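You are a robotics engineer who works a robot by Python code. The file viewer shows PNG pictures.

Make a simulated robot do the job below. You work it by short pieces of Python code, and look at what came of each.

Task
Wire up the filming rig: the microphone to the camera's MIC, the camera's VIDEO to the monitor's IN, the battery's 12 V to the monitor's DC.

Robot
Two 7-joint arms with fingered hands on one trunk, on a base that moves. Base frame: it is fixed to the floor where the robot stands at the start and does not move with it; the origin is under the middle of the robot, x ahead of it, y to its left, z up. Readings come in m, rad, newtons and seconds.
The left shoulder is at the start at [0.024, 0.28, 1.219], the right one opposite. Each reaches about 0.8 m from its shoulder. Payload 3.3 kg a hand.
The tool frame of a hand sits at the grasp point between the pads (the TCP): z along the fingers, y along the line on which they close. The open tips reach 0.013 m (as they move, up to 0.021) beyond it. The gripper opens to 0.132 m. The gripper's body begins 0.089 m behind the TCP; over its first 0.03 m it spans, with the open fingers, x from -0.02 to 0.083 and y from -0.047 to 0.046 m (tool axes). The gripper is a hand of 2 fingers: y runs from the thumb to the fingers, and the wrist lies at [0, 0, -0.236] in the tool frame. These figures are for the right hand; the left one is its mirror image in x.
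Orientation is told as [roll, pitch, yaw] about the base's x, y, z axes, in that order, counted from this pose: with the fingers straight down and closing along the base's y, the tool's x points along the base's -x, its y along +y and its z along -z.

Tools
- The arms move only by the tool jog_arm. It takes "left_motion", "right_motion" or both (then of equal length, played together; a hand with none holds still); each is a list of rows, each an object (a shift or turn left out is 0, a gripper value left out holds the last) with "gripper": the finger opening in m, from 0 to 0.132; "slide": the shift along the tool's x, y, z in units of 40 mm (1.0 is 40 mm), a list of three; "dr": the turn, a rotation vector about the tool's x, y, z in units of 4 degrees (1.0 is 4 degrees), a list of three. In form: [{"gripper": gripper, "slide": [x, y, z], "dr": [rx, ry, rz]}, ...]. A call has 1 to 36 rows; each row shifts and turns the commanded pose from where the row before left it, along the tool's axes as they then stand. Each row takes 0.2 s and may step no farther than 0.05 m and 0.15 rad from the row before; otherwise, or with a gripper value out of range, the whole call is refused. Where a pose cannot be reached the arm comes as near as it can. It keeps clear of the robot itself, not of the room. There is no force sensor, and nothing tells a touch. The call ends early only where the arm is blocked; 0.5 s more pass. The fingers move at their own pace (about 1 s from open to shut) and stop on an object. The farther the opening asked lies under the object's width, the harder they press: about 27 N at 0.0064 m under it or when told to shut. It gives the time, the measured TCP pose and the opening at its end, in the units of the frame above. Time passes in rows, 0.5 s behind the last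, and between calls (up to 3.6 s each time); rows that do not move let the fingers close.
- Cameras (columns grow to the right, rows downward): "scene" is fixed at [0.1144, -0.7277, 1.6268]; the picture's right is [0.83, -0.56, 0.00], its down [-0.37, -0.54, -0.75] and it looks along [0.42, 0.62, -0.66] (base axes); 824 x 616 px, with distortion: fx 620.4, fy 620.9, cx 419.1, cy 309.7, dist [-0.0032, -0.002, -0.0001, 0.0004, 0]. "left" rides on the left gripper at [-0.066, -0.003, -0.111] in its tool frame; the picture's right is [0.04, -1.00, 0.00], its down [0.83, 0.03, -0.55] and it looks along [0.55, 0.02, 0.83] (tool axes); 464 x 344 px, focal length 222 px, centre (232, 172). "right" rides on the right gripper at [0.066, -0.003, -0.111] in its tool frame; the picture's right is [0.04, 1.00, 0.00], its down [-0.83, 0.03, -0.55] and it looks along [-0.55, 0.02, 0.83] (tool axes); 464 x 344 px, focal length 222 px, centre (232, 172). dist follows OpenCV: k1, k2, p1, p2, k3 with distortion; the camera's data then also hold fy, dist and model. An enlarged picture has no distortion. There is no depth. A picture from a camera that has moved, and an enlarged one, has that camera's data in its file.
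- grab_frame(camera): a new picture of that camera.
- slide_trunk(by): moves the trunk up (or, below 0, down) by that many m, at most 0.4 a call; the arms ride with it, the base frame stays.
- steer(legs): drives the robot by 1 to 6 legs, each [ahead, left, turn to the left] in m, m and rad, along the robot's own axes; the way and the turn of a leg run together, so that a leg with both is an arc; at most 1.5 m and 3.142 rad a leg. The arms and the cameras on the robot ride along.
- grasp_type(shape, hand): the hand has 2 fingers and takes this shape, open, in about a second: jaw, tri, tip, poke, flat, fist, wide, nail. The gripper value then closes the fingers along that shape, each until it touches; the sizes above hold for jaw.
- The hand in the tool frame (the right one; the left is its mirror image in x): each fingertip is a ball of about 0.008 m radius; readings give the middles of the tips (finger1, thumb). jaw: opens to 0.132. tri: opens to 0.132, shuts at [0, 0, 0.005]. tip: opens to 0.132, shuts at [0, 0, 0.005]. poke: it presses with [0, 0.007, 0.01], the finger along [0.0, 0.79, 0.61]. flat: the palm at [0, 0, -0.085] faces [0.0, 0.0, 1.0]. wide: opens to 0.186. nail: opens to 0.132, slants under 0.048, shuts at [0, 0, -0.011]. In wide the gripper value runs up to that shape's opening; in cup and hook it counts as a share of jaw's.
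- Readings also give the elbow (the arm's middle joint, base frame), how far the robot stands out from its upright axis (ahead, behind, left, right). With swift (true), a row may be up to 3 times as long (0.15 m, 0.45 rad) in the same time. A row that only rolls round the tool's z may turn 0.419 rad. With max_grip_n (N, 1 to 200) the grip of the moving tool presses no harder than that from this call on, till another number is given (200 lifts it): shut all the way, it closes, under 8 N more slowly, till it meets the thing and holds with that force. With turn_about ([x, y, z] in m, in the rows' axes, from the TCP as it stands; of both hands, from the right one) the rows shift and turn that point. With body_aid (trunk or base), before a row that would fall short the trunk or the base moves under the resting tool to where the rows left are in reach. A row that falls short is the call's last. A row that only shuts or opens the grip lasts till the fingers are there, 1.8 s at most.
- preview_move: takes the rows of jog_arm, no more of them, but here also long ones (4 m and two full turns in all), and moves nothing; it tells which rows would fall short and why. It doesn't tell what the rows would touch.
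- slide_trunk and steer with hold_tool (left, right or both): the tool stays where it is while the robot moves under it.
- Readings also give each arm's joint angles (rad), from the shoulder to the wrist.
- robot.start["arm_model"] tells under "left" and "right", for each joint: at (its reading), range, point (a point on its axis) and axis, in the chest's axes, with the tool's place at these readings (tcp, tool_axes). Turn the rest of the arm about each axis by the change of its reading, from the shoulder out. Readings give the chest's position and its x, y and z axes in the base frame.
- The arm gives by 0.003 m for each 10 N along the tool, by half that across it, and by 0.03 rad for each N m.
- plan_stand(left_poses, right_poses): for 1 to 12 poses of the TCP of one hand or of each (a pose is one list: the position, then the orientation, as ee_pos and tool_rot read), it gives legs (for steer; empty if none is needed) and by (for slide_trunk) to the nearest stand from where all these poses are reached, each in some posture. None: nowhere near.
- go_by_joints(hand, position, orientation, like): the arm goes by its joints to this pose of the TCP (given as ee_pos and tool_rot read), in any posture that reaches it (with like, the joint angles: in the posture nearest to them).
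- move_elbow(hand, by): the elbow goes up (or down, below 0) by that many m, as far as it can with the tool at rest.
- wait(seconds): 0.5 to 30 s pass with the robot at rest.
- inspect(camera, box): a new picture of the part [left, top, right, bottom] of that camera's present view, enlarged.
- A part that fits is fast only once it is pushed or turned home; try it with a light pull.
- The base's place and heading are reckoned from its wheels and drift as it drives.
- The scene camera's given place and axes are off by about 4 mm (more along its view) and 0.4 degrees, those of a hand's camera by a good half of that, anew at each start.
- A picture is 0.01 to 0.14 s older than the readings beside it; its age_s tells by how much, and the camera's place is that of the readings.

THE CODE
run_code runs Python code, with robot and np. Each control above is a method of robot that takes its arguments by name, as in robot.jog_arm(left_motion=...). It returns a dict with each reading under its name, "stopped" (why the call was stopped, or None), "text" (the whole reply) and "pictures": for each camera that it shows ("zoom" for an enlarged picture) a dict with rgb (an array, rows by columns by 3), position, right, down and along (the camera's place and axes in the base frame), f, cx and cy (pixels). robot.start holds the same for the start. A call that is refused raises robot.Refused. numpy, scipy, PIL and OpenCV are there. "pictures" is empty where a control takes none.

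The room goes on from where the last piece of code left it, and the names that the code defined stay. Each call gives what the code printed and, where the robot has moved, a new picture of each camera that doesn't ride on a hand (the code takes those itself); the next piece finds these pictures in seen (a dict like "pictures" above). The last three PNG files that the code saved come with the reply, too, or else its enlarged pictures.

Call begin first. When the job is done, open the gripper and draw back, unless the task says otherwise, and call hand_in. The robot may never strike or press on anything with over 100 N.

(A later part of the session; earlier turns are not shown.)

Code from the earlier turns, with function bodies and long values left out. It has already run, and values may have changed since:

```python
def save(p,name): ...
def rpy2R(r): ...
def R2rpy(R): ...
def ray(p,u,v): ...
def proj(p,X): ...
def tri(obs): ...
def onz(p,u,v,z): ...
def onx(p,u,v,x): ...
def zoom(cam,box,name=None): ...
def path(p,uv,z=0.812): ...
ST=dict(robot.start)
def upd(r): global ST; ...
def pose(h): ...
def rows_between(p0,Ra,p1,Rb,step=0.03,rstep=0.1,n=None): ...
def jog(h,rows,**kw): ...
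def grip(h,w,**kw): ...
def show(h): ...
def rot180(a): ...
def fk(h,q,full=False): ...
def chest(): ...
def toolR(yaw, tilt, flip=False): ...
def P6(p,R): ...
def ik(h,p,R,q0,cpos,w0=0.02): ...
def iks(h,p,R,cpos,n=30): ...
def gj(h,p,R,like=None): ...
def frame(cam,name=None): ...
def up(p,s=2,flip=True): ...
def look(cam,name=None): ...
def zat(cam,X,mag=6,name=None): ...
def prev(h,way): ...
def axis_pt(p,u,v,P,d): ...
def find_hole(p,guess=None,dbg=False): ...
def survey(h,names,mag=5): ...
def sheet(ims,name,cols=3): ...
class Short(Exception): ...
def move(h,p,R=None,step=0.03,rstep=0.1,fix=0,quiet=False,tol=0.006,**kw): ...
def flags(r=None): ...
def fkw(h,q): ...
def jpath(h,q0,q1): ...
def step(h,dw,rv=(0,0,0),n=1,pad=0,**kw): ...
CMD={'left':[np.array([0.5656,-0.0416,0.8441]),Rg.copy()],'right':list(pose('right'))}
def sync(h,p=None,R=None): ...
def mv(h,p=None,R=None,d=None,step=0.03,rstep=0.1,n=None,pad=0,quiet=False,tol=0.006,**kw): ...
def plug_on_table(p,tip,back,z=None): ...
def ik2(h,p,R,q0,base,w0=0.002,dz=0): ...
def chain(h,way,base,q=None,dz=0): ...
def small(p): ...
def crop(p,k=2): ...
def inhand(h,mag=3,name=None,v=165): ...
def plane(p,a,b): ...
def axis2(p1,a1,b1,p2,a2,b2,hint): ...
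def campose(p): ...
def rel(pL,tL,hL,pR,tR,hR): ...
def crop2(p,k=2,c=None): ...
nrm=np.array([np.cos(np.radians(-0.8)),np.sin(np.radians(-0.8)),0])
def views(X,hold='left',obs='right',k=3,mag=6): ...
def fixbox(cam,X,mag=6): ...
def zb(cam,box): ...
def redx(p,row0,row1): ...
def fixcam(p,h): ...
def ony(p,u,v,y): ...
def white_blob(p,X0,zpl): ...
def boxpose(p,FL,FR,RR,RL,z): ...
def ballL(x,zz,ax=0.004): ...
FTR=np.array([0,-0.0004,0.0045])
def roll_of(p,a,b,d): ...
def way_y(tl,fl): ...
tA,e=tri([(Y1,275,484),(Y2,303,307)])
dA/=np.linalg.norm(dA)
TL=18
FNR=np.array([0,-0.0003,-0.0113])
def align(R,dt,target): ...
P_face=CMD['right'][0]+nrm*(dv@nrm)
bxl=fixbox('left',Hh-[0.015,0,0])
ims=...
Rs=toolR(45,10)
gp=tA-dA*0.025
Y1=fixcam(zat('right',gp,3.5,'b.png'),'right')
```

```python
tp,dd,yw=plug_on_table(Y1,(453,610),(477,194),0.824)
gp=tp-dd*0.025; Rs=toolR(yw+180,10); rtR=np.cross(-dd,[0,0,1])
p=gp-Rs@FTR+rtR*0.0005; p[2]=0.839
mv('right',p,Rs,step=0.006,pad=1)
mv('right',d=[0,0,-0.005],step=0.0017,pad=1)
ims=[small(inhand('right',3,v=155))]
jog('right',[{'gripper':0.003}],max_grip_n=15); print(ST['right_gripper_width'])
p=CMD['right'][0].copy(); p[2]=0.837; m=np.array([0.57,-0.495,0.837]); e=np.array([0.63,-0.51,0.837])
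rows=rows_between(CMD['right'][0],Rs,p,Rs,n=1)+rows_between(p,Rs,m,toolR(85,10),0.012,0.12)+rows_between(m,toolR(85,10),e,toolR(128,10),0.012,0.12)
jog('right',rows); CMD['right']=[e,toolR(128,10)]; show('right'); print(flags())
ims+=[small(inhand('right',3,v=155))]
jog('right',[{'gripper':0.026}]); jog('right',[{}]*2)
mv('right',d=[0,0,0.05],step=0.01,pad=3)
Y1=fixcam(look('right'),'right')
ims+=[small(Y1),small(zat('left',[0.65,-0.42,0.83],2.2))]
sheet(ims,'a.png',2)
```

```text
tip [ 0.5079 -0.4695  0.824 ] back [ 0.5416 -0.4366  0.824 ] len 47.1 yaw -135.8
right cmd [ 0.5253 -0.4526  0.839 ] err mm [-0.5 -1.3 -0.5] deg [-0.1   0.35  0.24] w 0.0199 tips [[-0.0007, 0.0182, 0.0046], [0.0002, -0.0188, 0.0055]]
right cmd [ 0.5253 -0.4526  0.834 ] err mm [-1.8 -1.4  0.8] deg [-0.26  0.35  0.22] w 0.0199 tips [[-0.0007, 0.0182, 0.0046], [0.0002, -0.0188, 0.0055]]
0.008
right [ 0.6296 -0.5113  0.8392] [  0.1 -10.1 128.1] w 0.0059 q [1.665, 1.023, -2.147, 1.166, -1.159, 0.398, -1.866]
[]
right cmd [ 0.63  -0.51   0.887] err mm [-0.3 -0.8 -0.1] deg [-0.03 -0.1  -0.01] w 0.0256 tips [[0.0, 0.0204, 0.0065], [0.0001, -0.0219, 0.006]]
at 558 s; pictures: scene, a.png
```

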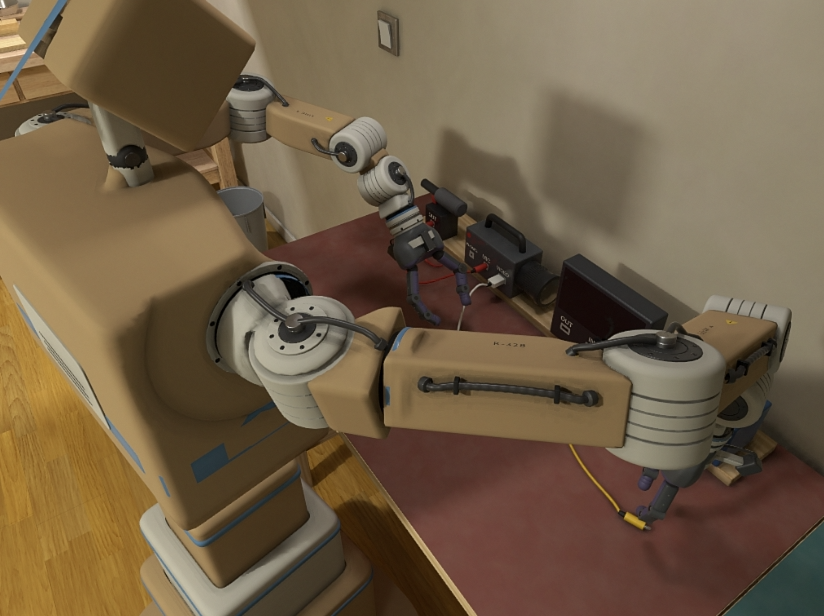

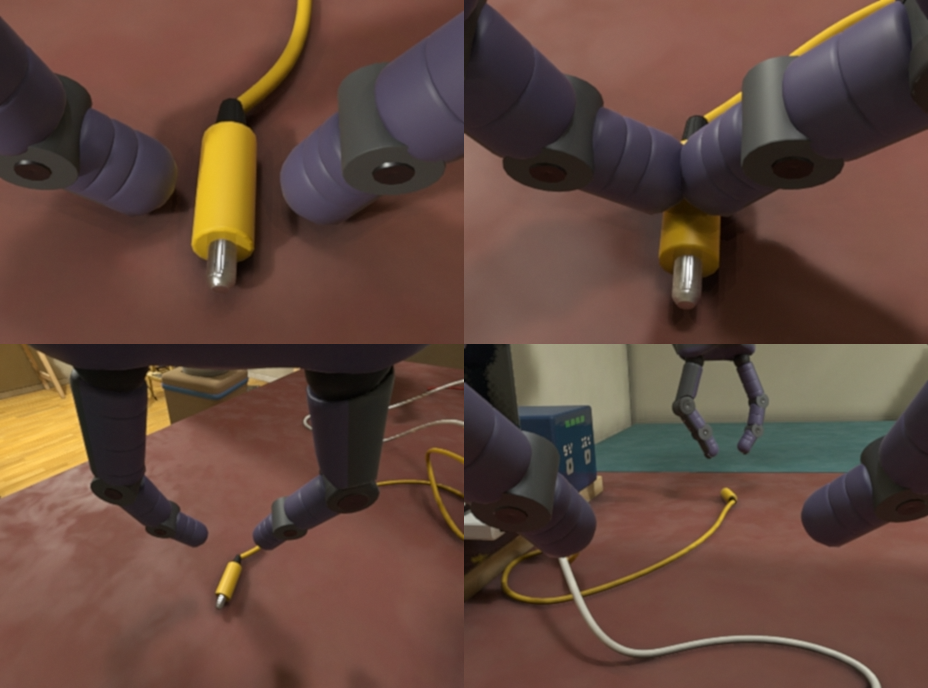

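```python
tp,dd,yw=plug_on_table(Y1,(440,524),(478,426),0.8245)
gp=tp-dd*0.026
mv('right',[0.60,-0.49,0.92],toolR(50,8),quiet=True)
mv('right',[0.61,-0.49,0.92],toolR(-20,12),quiet=True)
upd(robot.grasp_type(shape='nail',hand='right')); jog('right',[{'gripper':0.021}],max_grip_n=15)
Rg=toolR(yw,TL)
mv('right',gp-dd*0.004+[0,0,0.035],Rg,pad=2); show('right')
Y1=fixcam(zat('right',gp,3,'a.png'),'right')
```

```text
tip [ 0.6382 -0.5315  0.8245] back [ 0.6226 -0.4906  0.8245] len 43.8 yaw -69.1
right cmd [ 0.6275 -0.5034  0.8595] err mm [-0.7 -1.6 -0.5] deg [-0.2   0.22  0.23] w 0.0198 tips [[0.0007, 0.0176, -0.0109], [-0.0005, -0.0193, -0.0109]]
right [ 0.6268 -0.505   0.859 ] [ -0.3 -18.1 -68.8] w 0.0198 q [1.655, 1.03, -2.018, 1.709, -1.339, -0.295, 2.094]
at 571 s; pictures: scene, a.png
```

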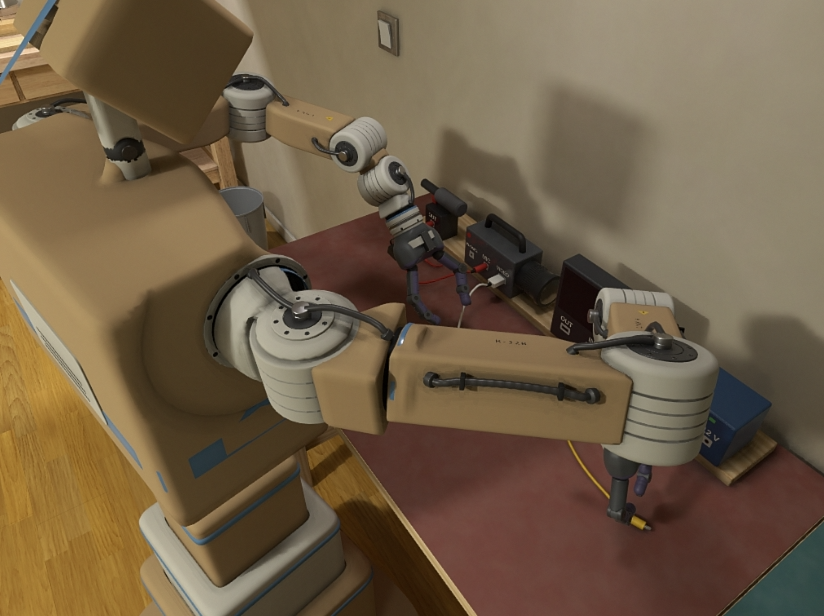

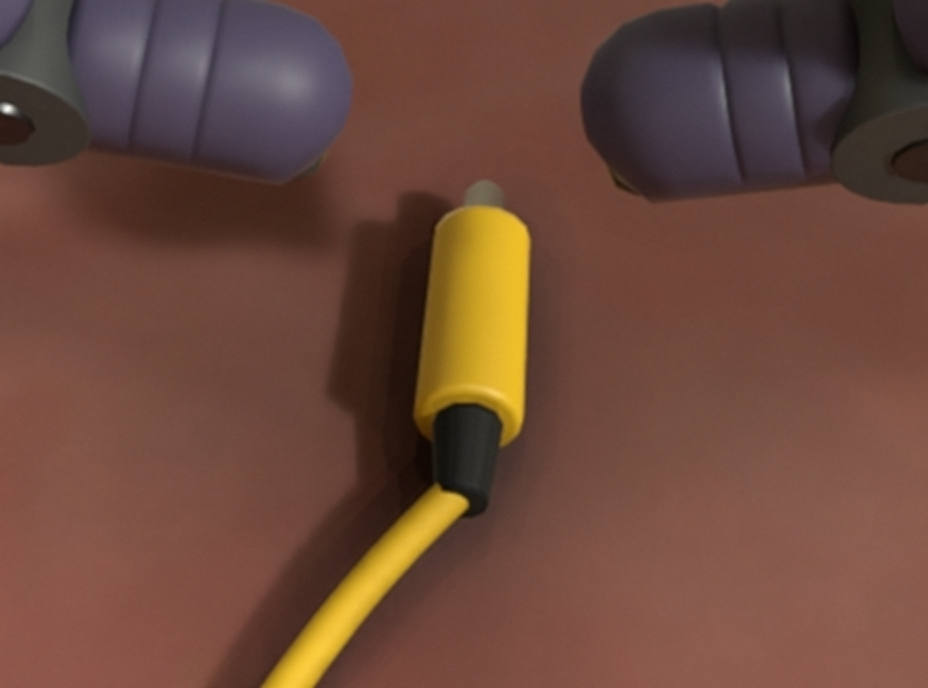

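```python
tp,dd,yw=plug_on_table(Y1,(485,189),(461,502),0.8245)
gp=tp-dd*0.026; Rg=toolR(yw,TL); rtR=np.cross(dd,[0,0,1])
p=gp-Rg@FNR+rtR*0.0008; p[2]=0.8245
mv('right',p,Rg,step=0.008,pad=1)
mv('right',d=[0,0,-0.0064],step=0.0016,pad=1)
bxl=fixbox('left',gp+[0,0,0.005])
save(crop2(zb('left',bxl),2),'a.png'); inhand('right',3,'b.png',v=170);
```

```text
tip [ 0.6374 -0.5308  0.8245] back [ 0.6214 -0.487   0.8245] len 46.7 yaw -69.9
right cmd [ 0.6293 -0.5099  0.8245] err mm [-0.7 -1.5  1.6] deg [-0.48 -0.    0.5 ] w 0.0198 tips [[0.0007, 0.0176, -0.0109], [-0.0005, -0.0193, -0.0109]]
right cmd [ 0.6293 -0.5099  0.8181] err mm [ 0.  -2.2  1.3] deg [-0.46 -0.05  0.52] w 0.0198 tips [[0.0007, 0.0176, -0.0109], [-0.0005, -0.0193, -0.0109]]
at 573 s; pictures: scene, a.png, b.png
```

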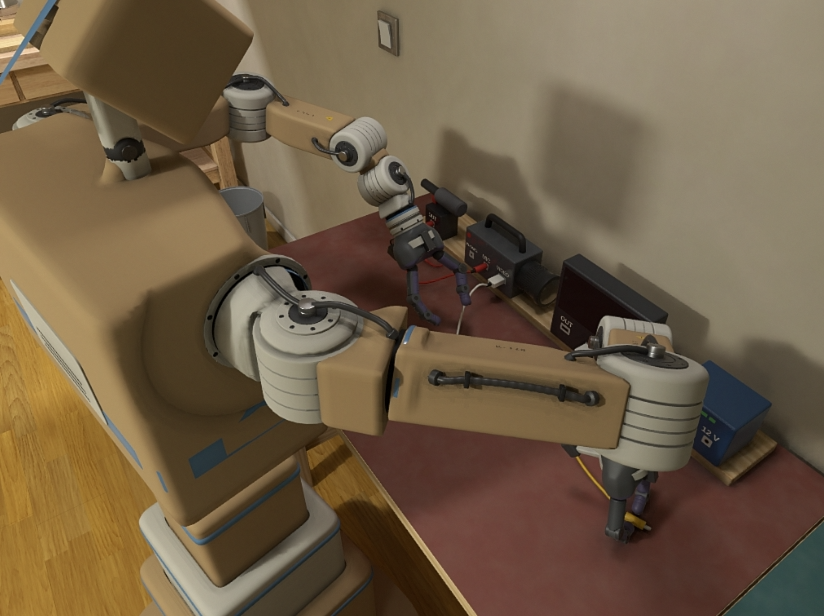

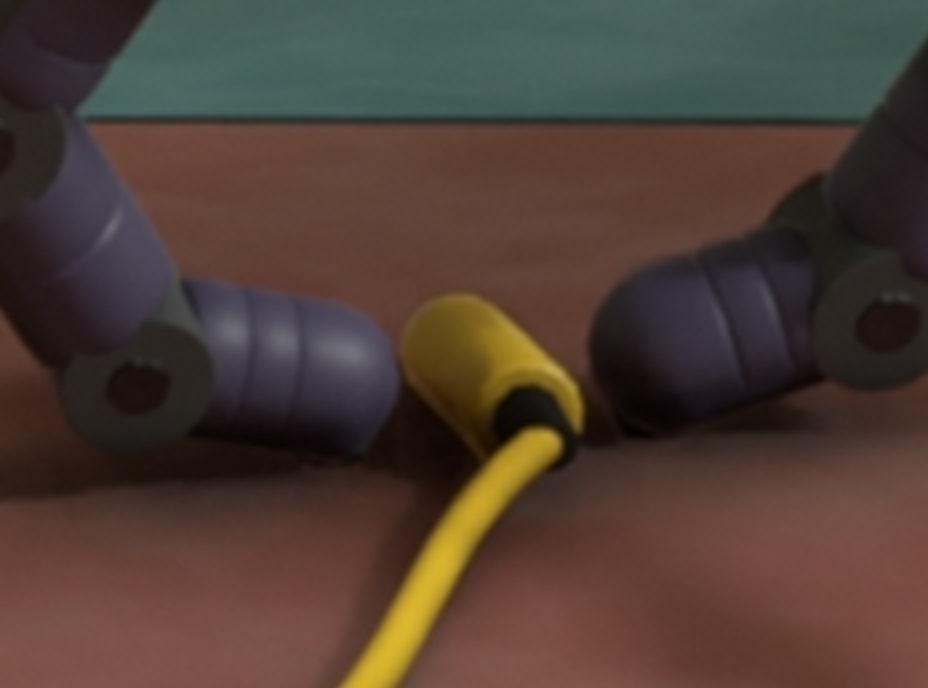

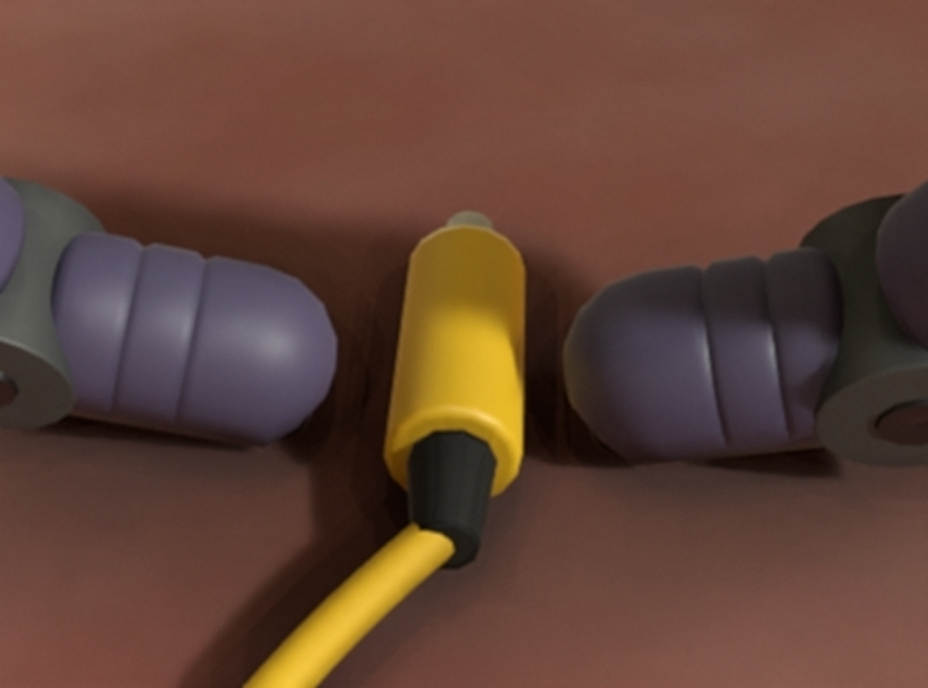

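```python
mv('right',d=rtR*0.001+np.array([0,0,-0.0014]),pad=2)
jog('right',[{'gripper':0.0}],max_grip_n=15); print(ST['right_gripper_width'],ST['right_fingertips'])
ims=[small(inhand('right',3,v=170)),small(crop2(zb('left',bxl),2))]
mv('right',d=[0,0,0.007],step=0.001,pad=1)
mv('right',d=[0,0,0.005],step=0.002,pad=1); upd(robot.wait(seconds=6)); print(ST['right_gripper_width'],ST['right_fingertips'])
ims+=[small(inhand('right',3,v=170)),small(crop2(zb('left',bxl),2))]
sheet(ims,'a.png',2)
```

```text
right cmd [ 0.6283 -0.5102  0.8167] err mm [ 0.7 -2.3  1.2] deg [-0.37 -0.14  0.44] w 0.0215 tips [[0.0007, 0.0176, -0.0109], [0.0001, -0.0196, -0.0116]]
0.0111 [[0.0001, 0.0123, -0.0107], [-0.0003, -0.0135, -0.0124]]
right cmd [ 0.6283 -0.5102  0.8237] err mm [-0.4 -2.4  0.7] deg [-0.41 -0.03  0.52] w 0.0074 tips [[0.0001, 0.0103, -0.0105], [0.0005, -0.0125, -0.0125]]
right cmd [ 0.6283 -0.5102  0.8287] err mm [ 0.6 -1.   0.3] deg [-0.41 -0.03  0.52] w 0.0074 tips [[0.0001, 0.0103, -0.0105], [0.0005, -0.0125, -0.0125]]
0.0074 [[0.0001, 0.0103, -0.0105], [0.0005, -0.0125, -0.0125]]
at 584 s; pictures: scene, a.png
```

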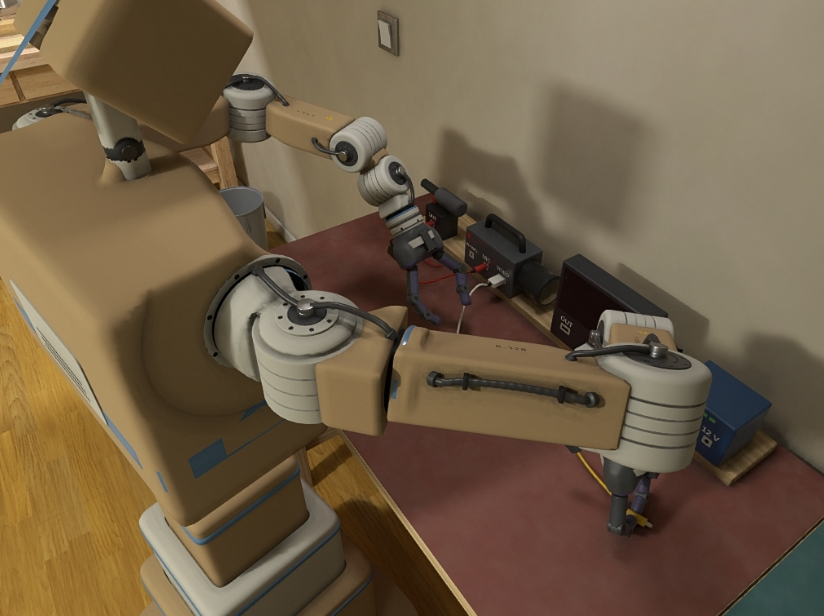

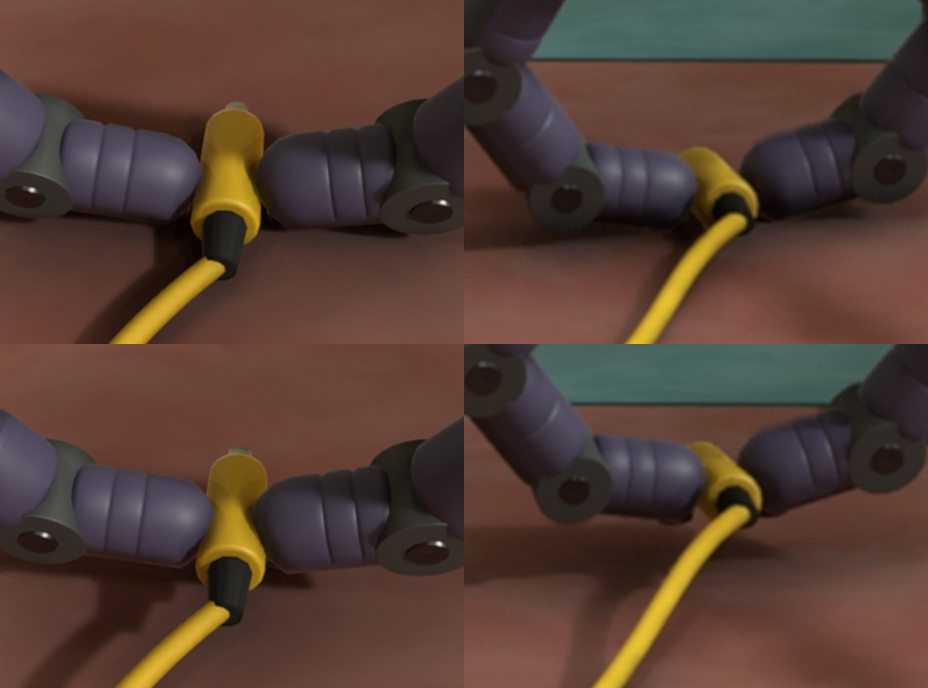

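```python
mv('right',d=[0,0,0.04],step=0.008,quiet=True)
mv('right',[0.66,-0.50,0.870],toolR(-0.5,TL),step=0.012,rstep=0.07,quiet=True)
mv('left',[0.675,-0.15,0.915],toolR(-77,47,True),step=0.015,pad=1); show('left')
mv('right',[0.722,-0.50,0.868],step=0.012,pad=2); show('right')
F1=zat('right',[0.765,-0.49,0.875],2.5,'a.png'); F2=crop2(zat('left',[0.75,-0.5,0.876],6),1.5); save(F2,'b.png')
```

```text
left cmd [ 0.675 -0.15   0.915] err mm [-0.6  1.  -1. ] deg [0.06 0.09 0.11] w 0.0554 tips [[0.0004, 0.0351, 0.006], [0.0, -0.0361, 0.0049]]
left [ 0.6744 -0.149   0.914 ] [  0.1  46.9 103.2] w 0.0554 q [1.442, -0.271, -1.824, 0.607, -0.585, 0.515, -0.398]
right cmd [ 0.722 -0.5    0.868] err mm [-0.1 -1.   0.2] deg [-0.27 -0.05  0.24] w 0.0065 tips [[0.0001, 0.0103, -0.0105], [0.0005, -0.0125, -0.0125]]
right [ 0.7219 -0.501   0.8682] [ -0.3 -18.   -0.2] w 0.0065 q [1.693, 1.126, -2.0, 1.456, -0.97, -0.089, 0.538]
at 594 s; pictures: scene, a.png, b.png
```

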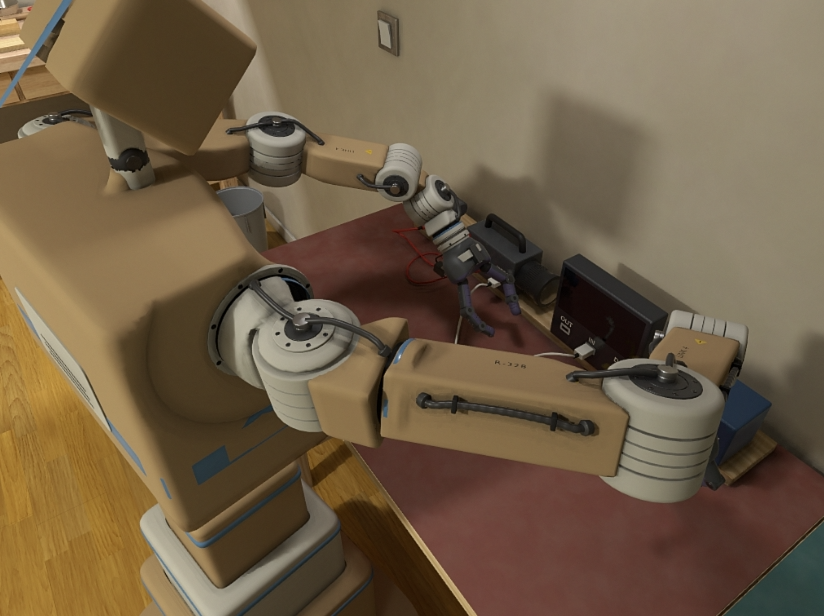

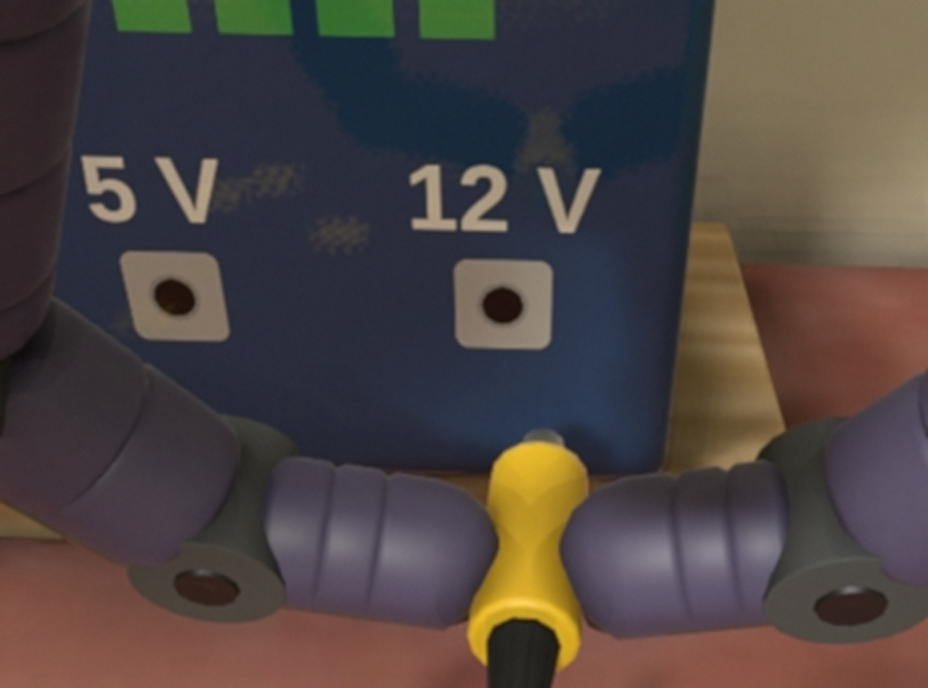

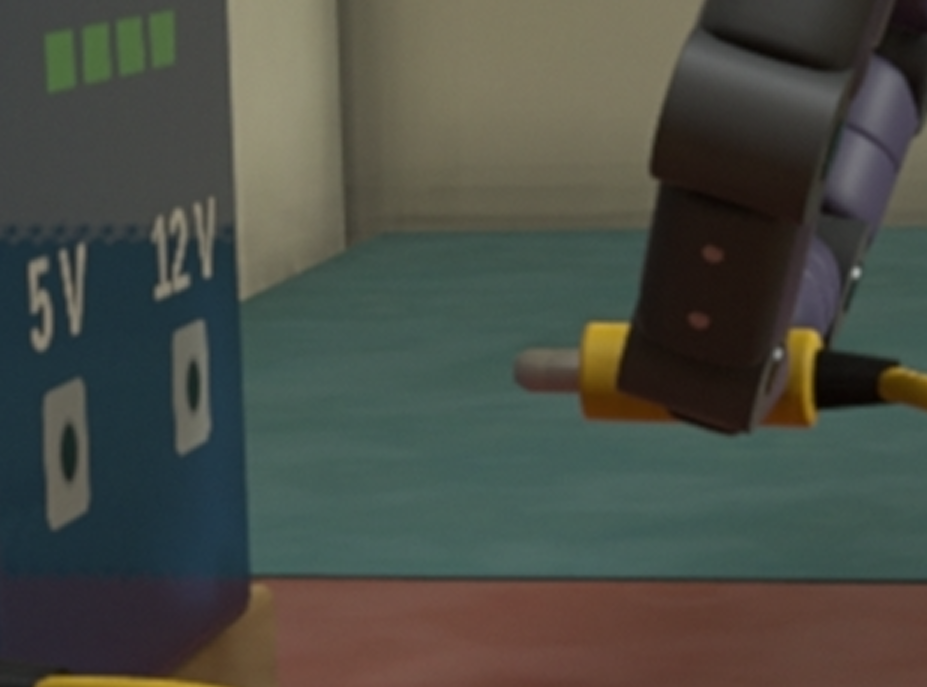

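```python
print(CMD['right'][0], nrm)
save(F1,'a.png'); save(F2,'b.png')
T,Hh=rel(F1,(544,440),(503,305),F2,(516,369),(194,387))
print(T,Hh,Hh-T)
```

```text
[ 0.722 -0.5    0.868] [ 0.9999 -0.014   0.    ]
tip [ 0.7442 -0.502   0.8727] hole [ 0.7832 -0.4947  0.8718] hole-tip mm [38.99  7.3  -0.96] miss 0.14 0.61
[ 0.7442 -0.502   0.8727] [ 0.7832 -0.4947  0.8718] [ 0.039   0.0073 -0.001 ]
at 594 s; pictures: a.png, b.png
```

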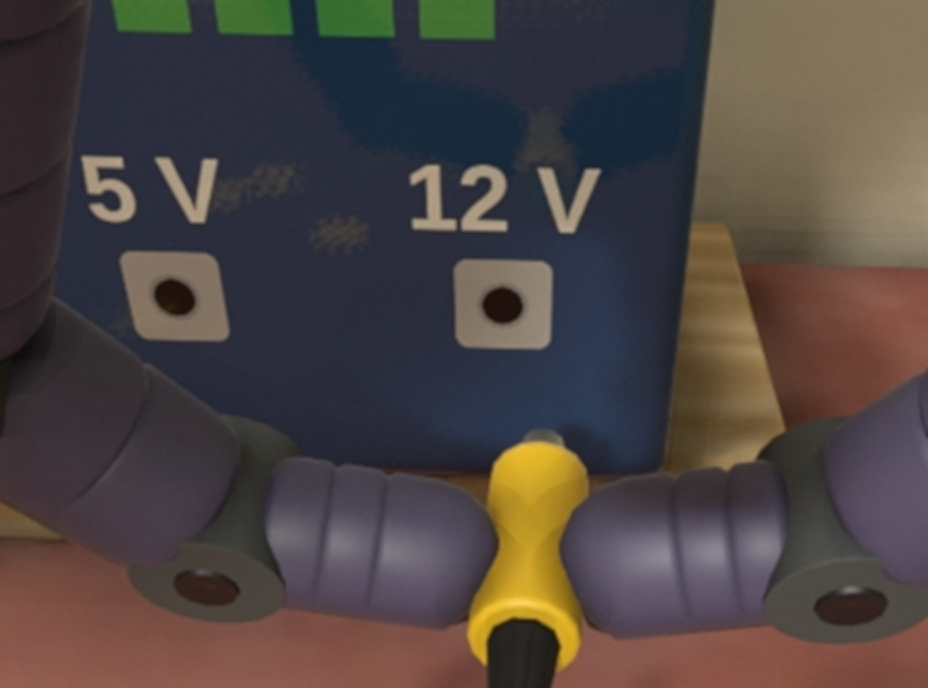

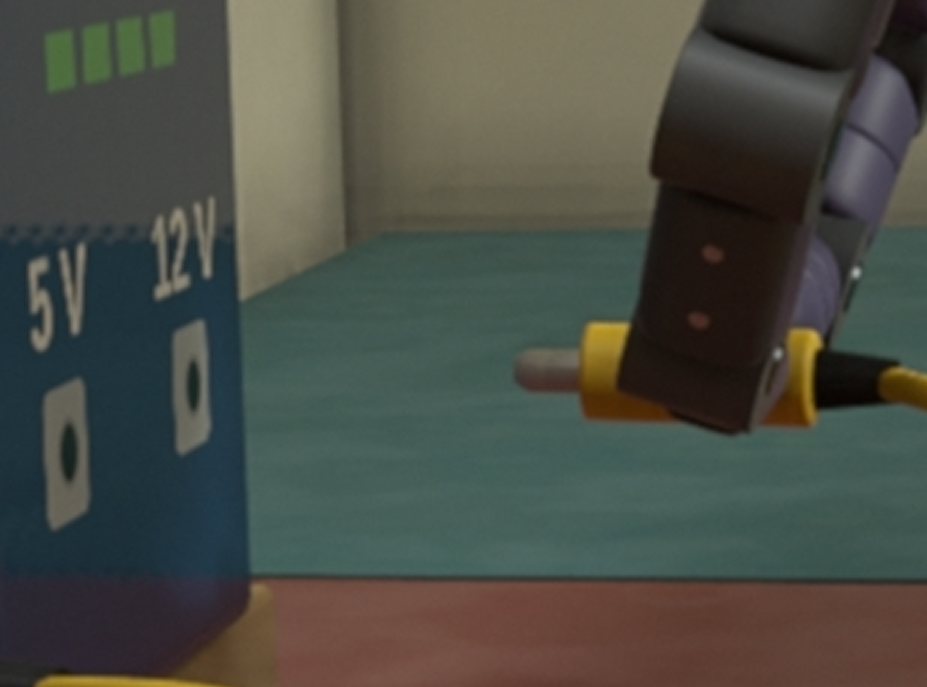

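```python
d=axis2(F2,(588,370.5),(812,378.5),F1,(524,635),(539,478),np.array([1,0,0]))
mv('right',d=(Hh-T)-nrm*0.010,step=0.006,pad=2)
F1=zat('right',Hh-[0.006,0,0],6,'a.png'); F2=crop2(zat('left',Hh-[0.012,0,0],6),2); save(F2,'b.png')
```

```text
axis yaw -1.8 pitch(up+) 1.8
right cmd [ 0.751  -0.4926  0.867 ] err mm [ 0.2 -1.2  0.1] deg [-0.27 -0.05  0.24] w 0.0065 tips [[0.0001, 0.0103, -0.0105], [0.0005, -0.0125, -0.0125]]
at 595 s; pictures: scene, a.png, b.png
```

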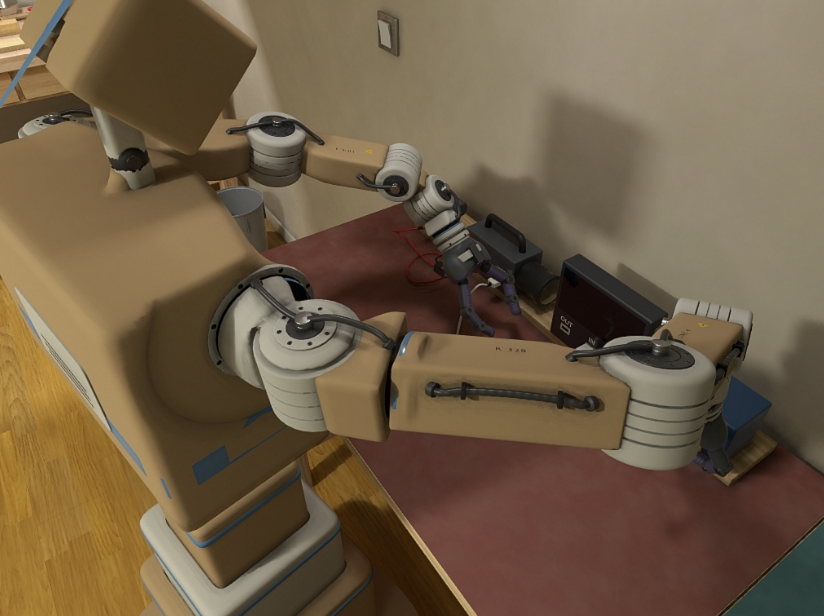

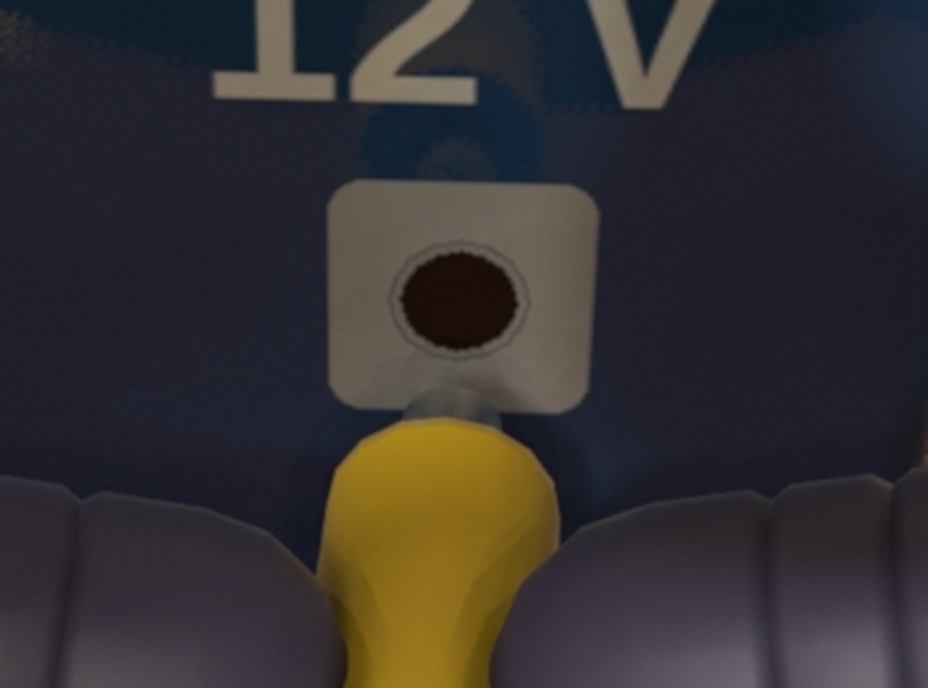

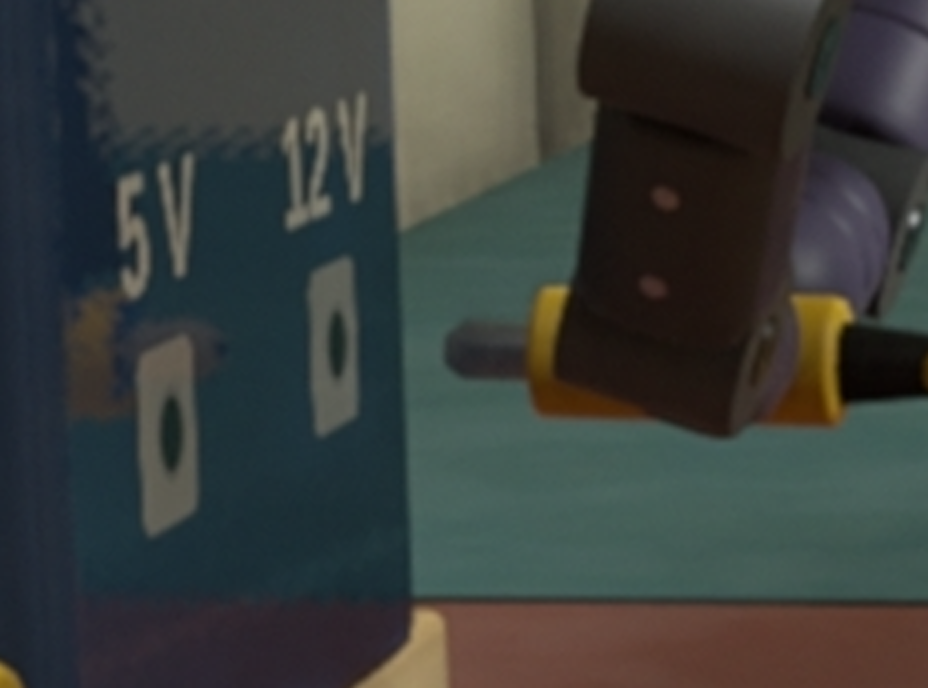

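```python
T,Hh=rel(F1,(452,411),(459.5,300),F2,(447,349),(338,346))
dv=Hh-T
print((dv-nrm*(dv@nrm))*1000, dv@nrm)
mv('right',d=dv-nrm*0.0025,step=0.003,pad=2)
F1=zat('right',Hh-[0.004,0,0],6,'a.png'); F2=crop2(zat('left',Hh-[0.008,0,0],6),2); save(F2,'b.png')
```

```text
tip [ 0.7724 -0.4941  0.871 ] hole [ 0.7829 -0.4943  0.8714] hole-tip mm [10.5  -0.18  0.4 ] miss 0.81 0.42
[-0.0004 -0.0306  0.3997] 0.010503201511873781
right cmd [ 0.759  -0.4927  0.8674] err mm [ 0.9 -1.9  0.3] deg [-0.38 -0.16  0.15] w 0.0065 tips [[0.0001, 0.0103, -0.0105], [0.0005, -0.0125, -0.0125]]
at 597 s; pictures: scene, a.png, b.png
```

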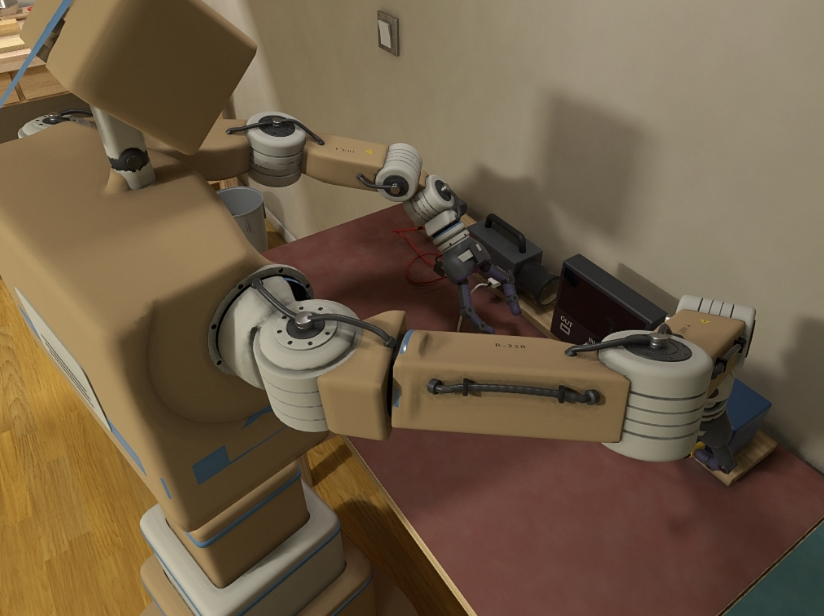

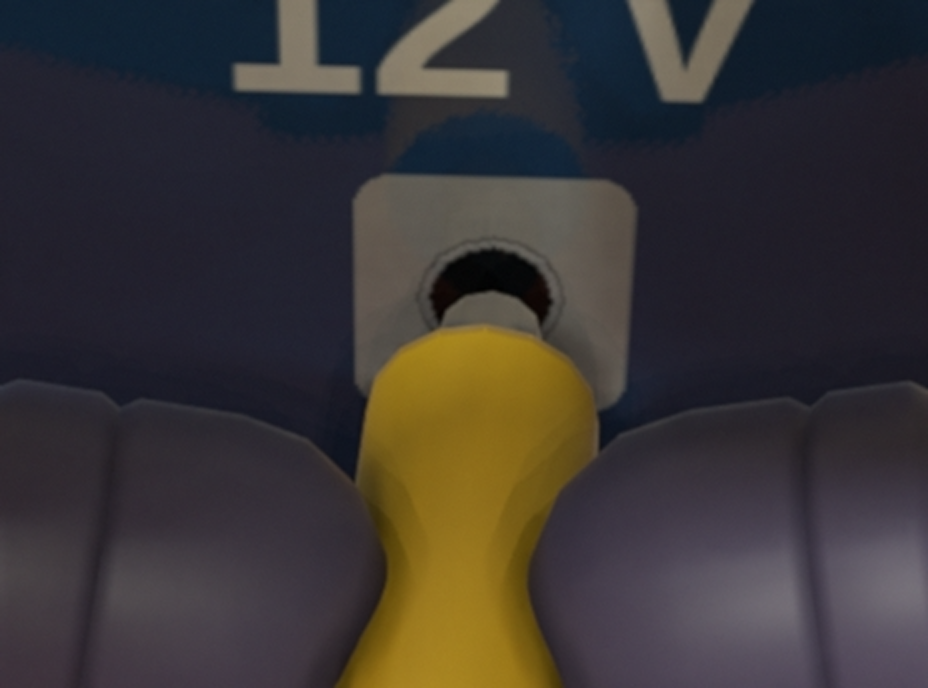

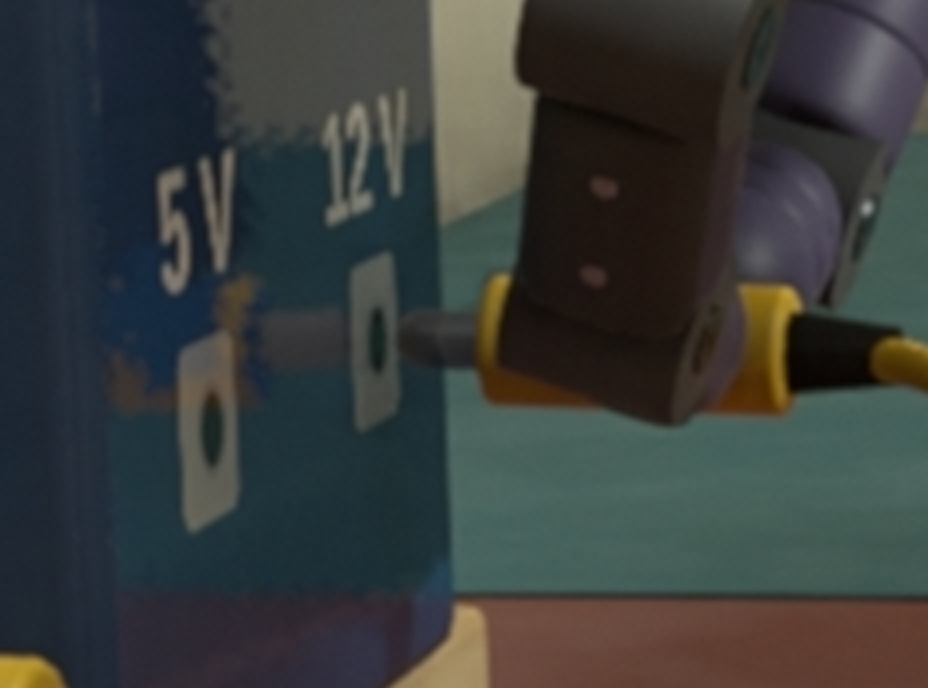

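```python
T,Hh=rel(F1,(491,316),(491,297),F2,(399,338),(378,341))
dv=Hh-T
lat=dv-nrm*(dv@nrm); print(lat*1000, dv@nrm)
P_face=CMD['right'][0]+nrm*(dv@nrm)+lat*0.7
for s in (0.001,0.004):
    mv('right',p=P_face+nrm*s,step=0.001,pad=1,tol=0.009)
F1=zat('right',Hh-[0.004,0,0],6,'a.png'); F2=crop2(zat('left',Hh-[0.008,0,0],6),2); save(F2,'b.png')
```

```text
tip [ 0.7813 -0.4957  0.8717] hole [ 0.7834 -0.4956  0.8715] hole-tip mm [ 2.05  0.04 -0.21] miss 0.13 0.03
[ 0.001   0.0696 -0.2106] 0.0020493399938188565
right cmd [ 0.762  -0.4927  0.8673] err mm [-0.8 -0.7  0.5] deg [-0.38 -0.05  0.15] w 0.0065 tips [[0.0001, 0.0103, -0.0105], [0.0005, -0.0125, -0.0125]]
right cmd [ 0.765  -0.4927  0.8673] err mm [-1.2 -1.3 -0.9] deg [-0.38 -0.05  0.15] w 0.0055 tips [[0.0001, 0.0103, -0.0105], [0.0013, -0.0126, -0.0121]]
at 599 s; pictures: scene, a.png, b.png
```

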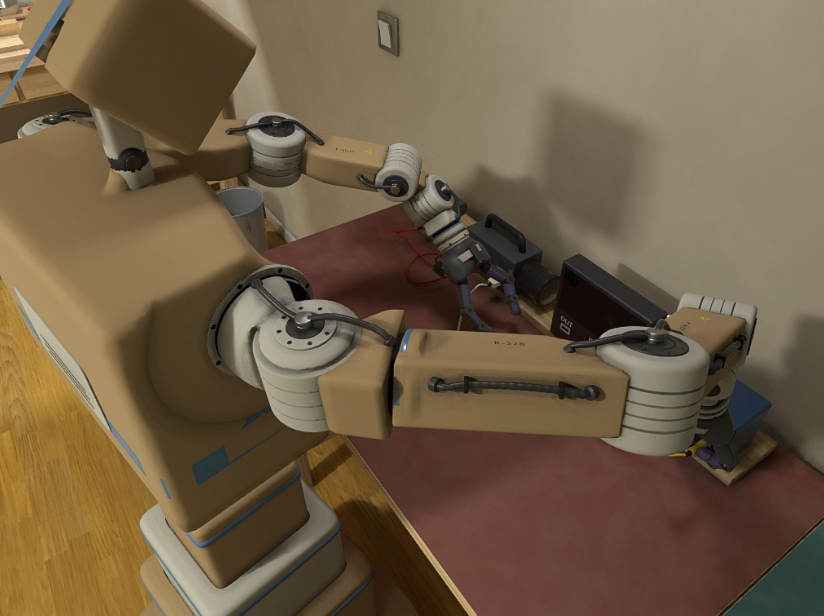

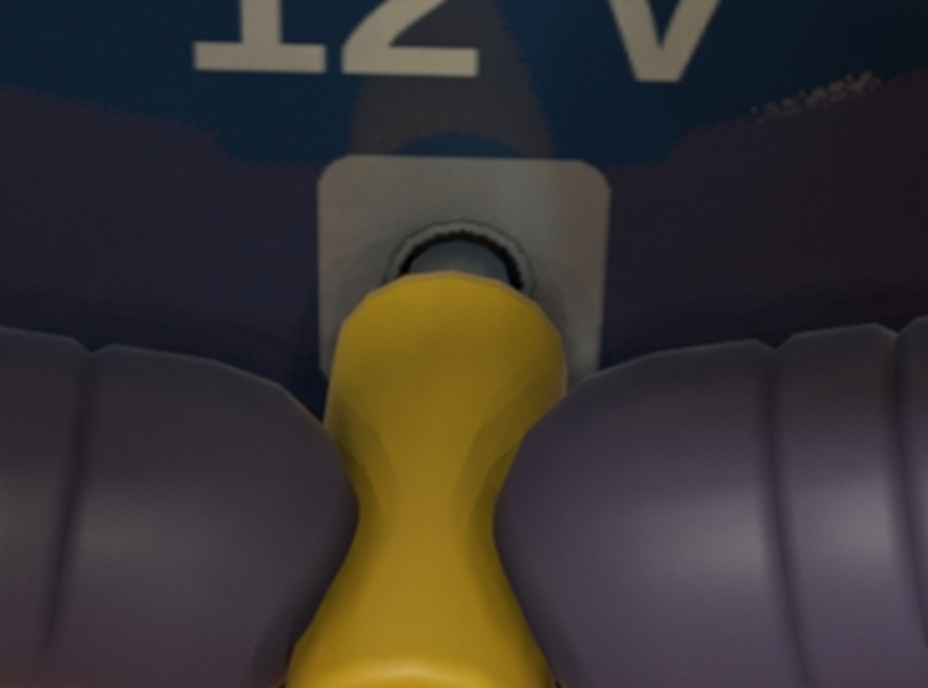

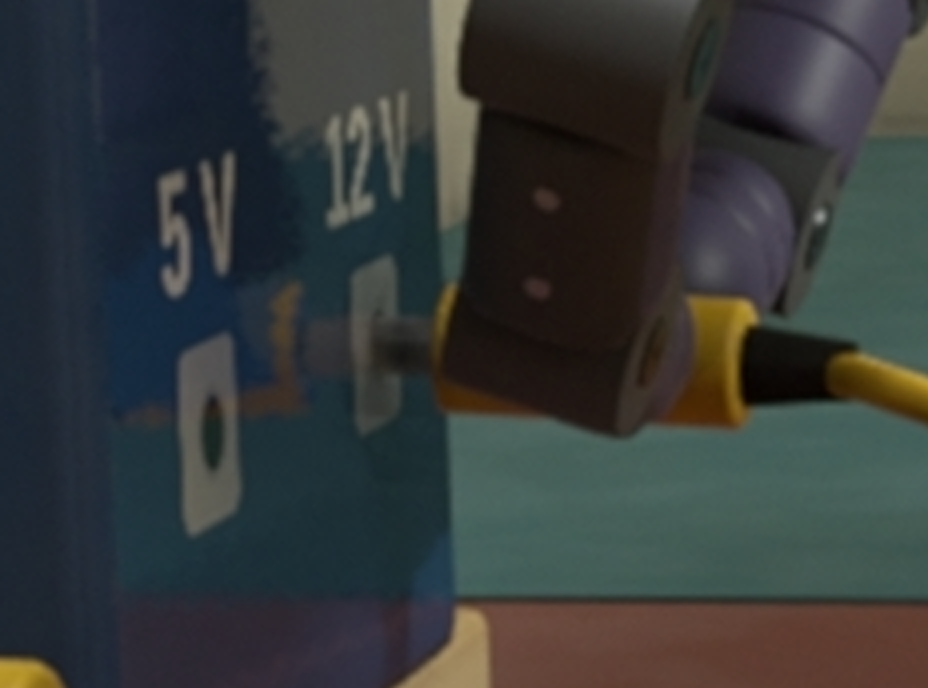

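```python
jog('right',[{'gripper':0.0},{}],max_grip_n=22)
box=fixbox('left',Hh-[0.008,0,0],6)
ims=[]
for s in (0.008,0.0105):
    mv('right',p=P_face+nrm*s,step=0.001,pad=1,tol=0.009)
    ims.append(crop2(zb('left',box),2))
F1=zat('right',Hh-[0.004,0,0],6,'a.png')
save(ims[0],'b.png'); save(ims[1],'c.png')
```

```text
right cmd [ 0.769  -0.4928  0.8673] err mm [-2.5 -2.1 -2. ] deg [-0.27  0.18  0.24] w 0.005 tips [[0.0001, 0.0103, -0.0105], [0.0013, -0.0126, -0.0121]]
right cmd [ 0.7715 -0.4928  0.8673] err mm [-3.7 -0.8 -0.8] deg [-0.43  0.41  0.25] w 0.0046 tips [[0.0001, 0.0103, -0.0105], [0.0013, -0.0126, -0.0121]]
at 602 s; pictures: scene, a.png, b.png, c.png
```

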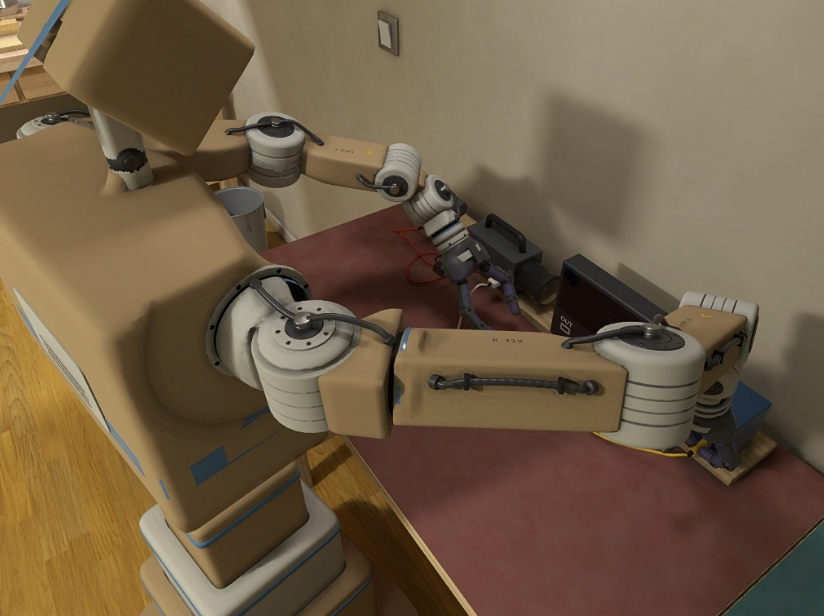

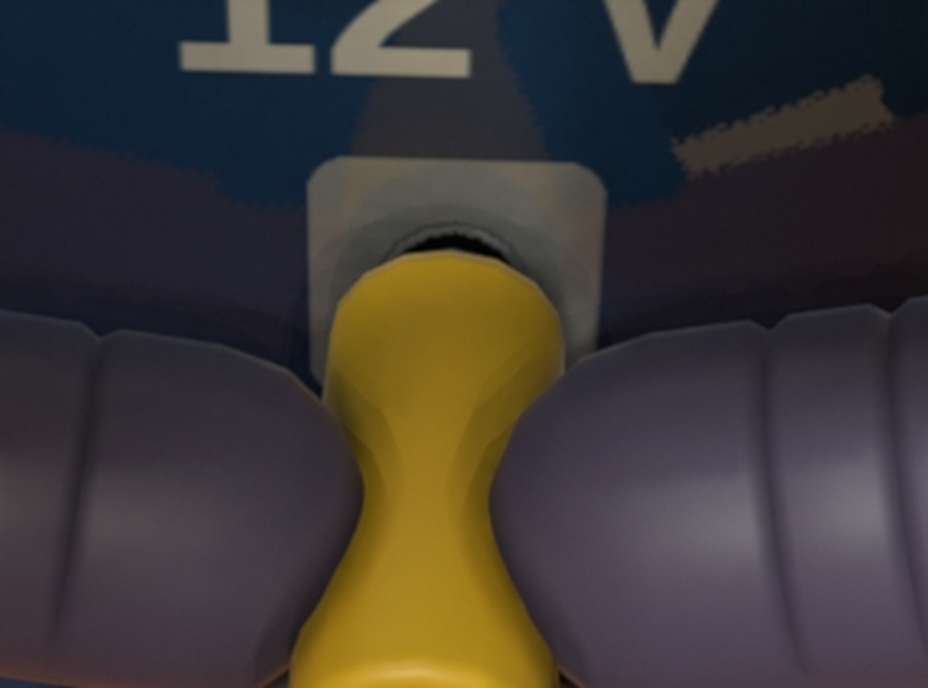

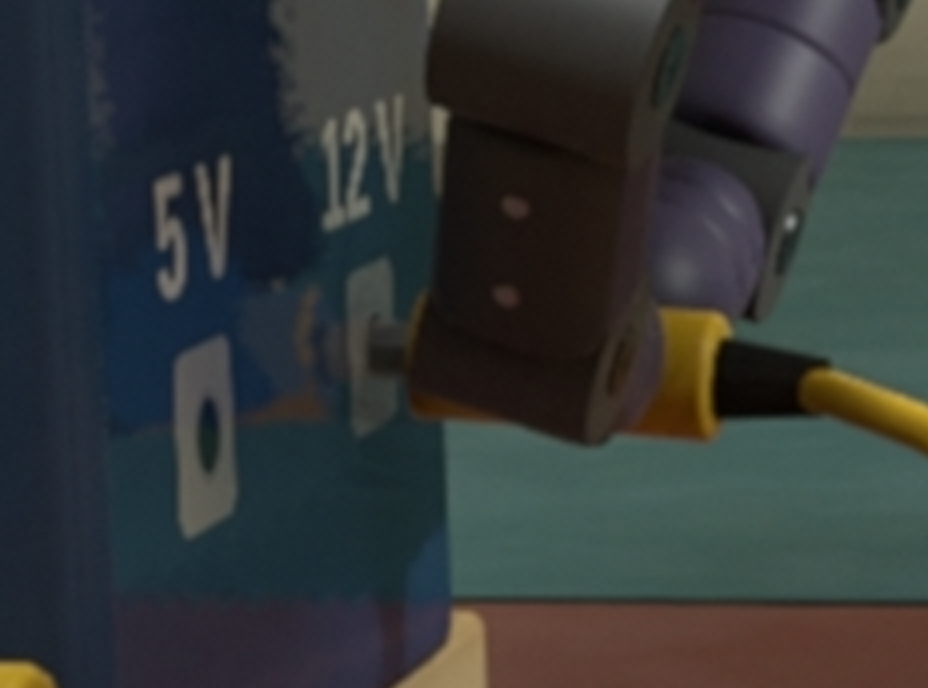

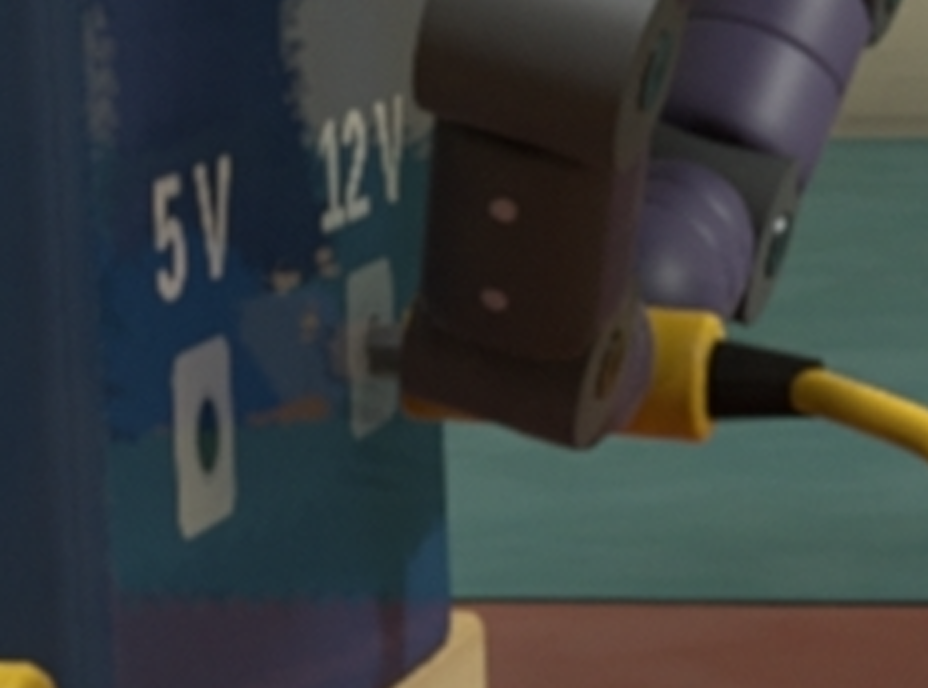

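```python
P_face=P_face+np.array([0,0.0003,0.0008])
ims=[]
for s in (0.0125,0.0142):
    mv('right',p=P_face+nrm*s,step=0.001,pad=1,tol=0.009)
    ims.append(crop2(zb('left',box),2))
F1=zat('right',Hh-[0.004,0,0],6,'a.png')
save(ims[0],'b.png'); save(ims[1],'c.png')
```

```text
right cmd [ 0.7735 -0.4926  0.8681] err mm [-5.7 -1.5 -3.2] deg [-0.54  0.53  0.1 ] w 0.0045 tips [[0.0001, 0.0103, -0.0105], [0.0013, -0.0126, -0.0121]]
right cmd [ 0.7752 -0.4926  0.8681] err mm [-3.7 -1.9 -0.9] deg [-0.43  0.41  0.25] w 0.0045 tips [[0.0001, 0.0103, -0.0105], [0.0013, -0.0126, -0.0121]]
at 604 s; pictures: scene, a.png, b.png, c.png
```

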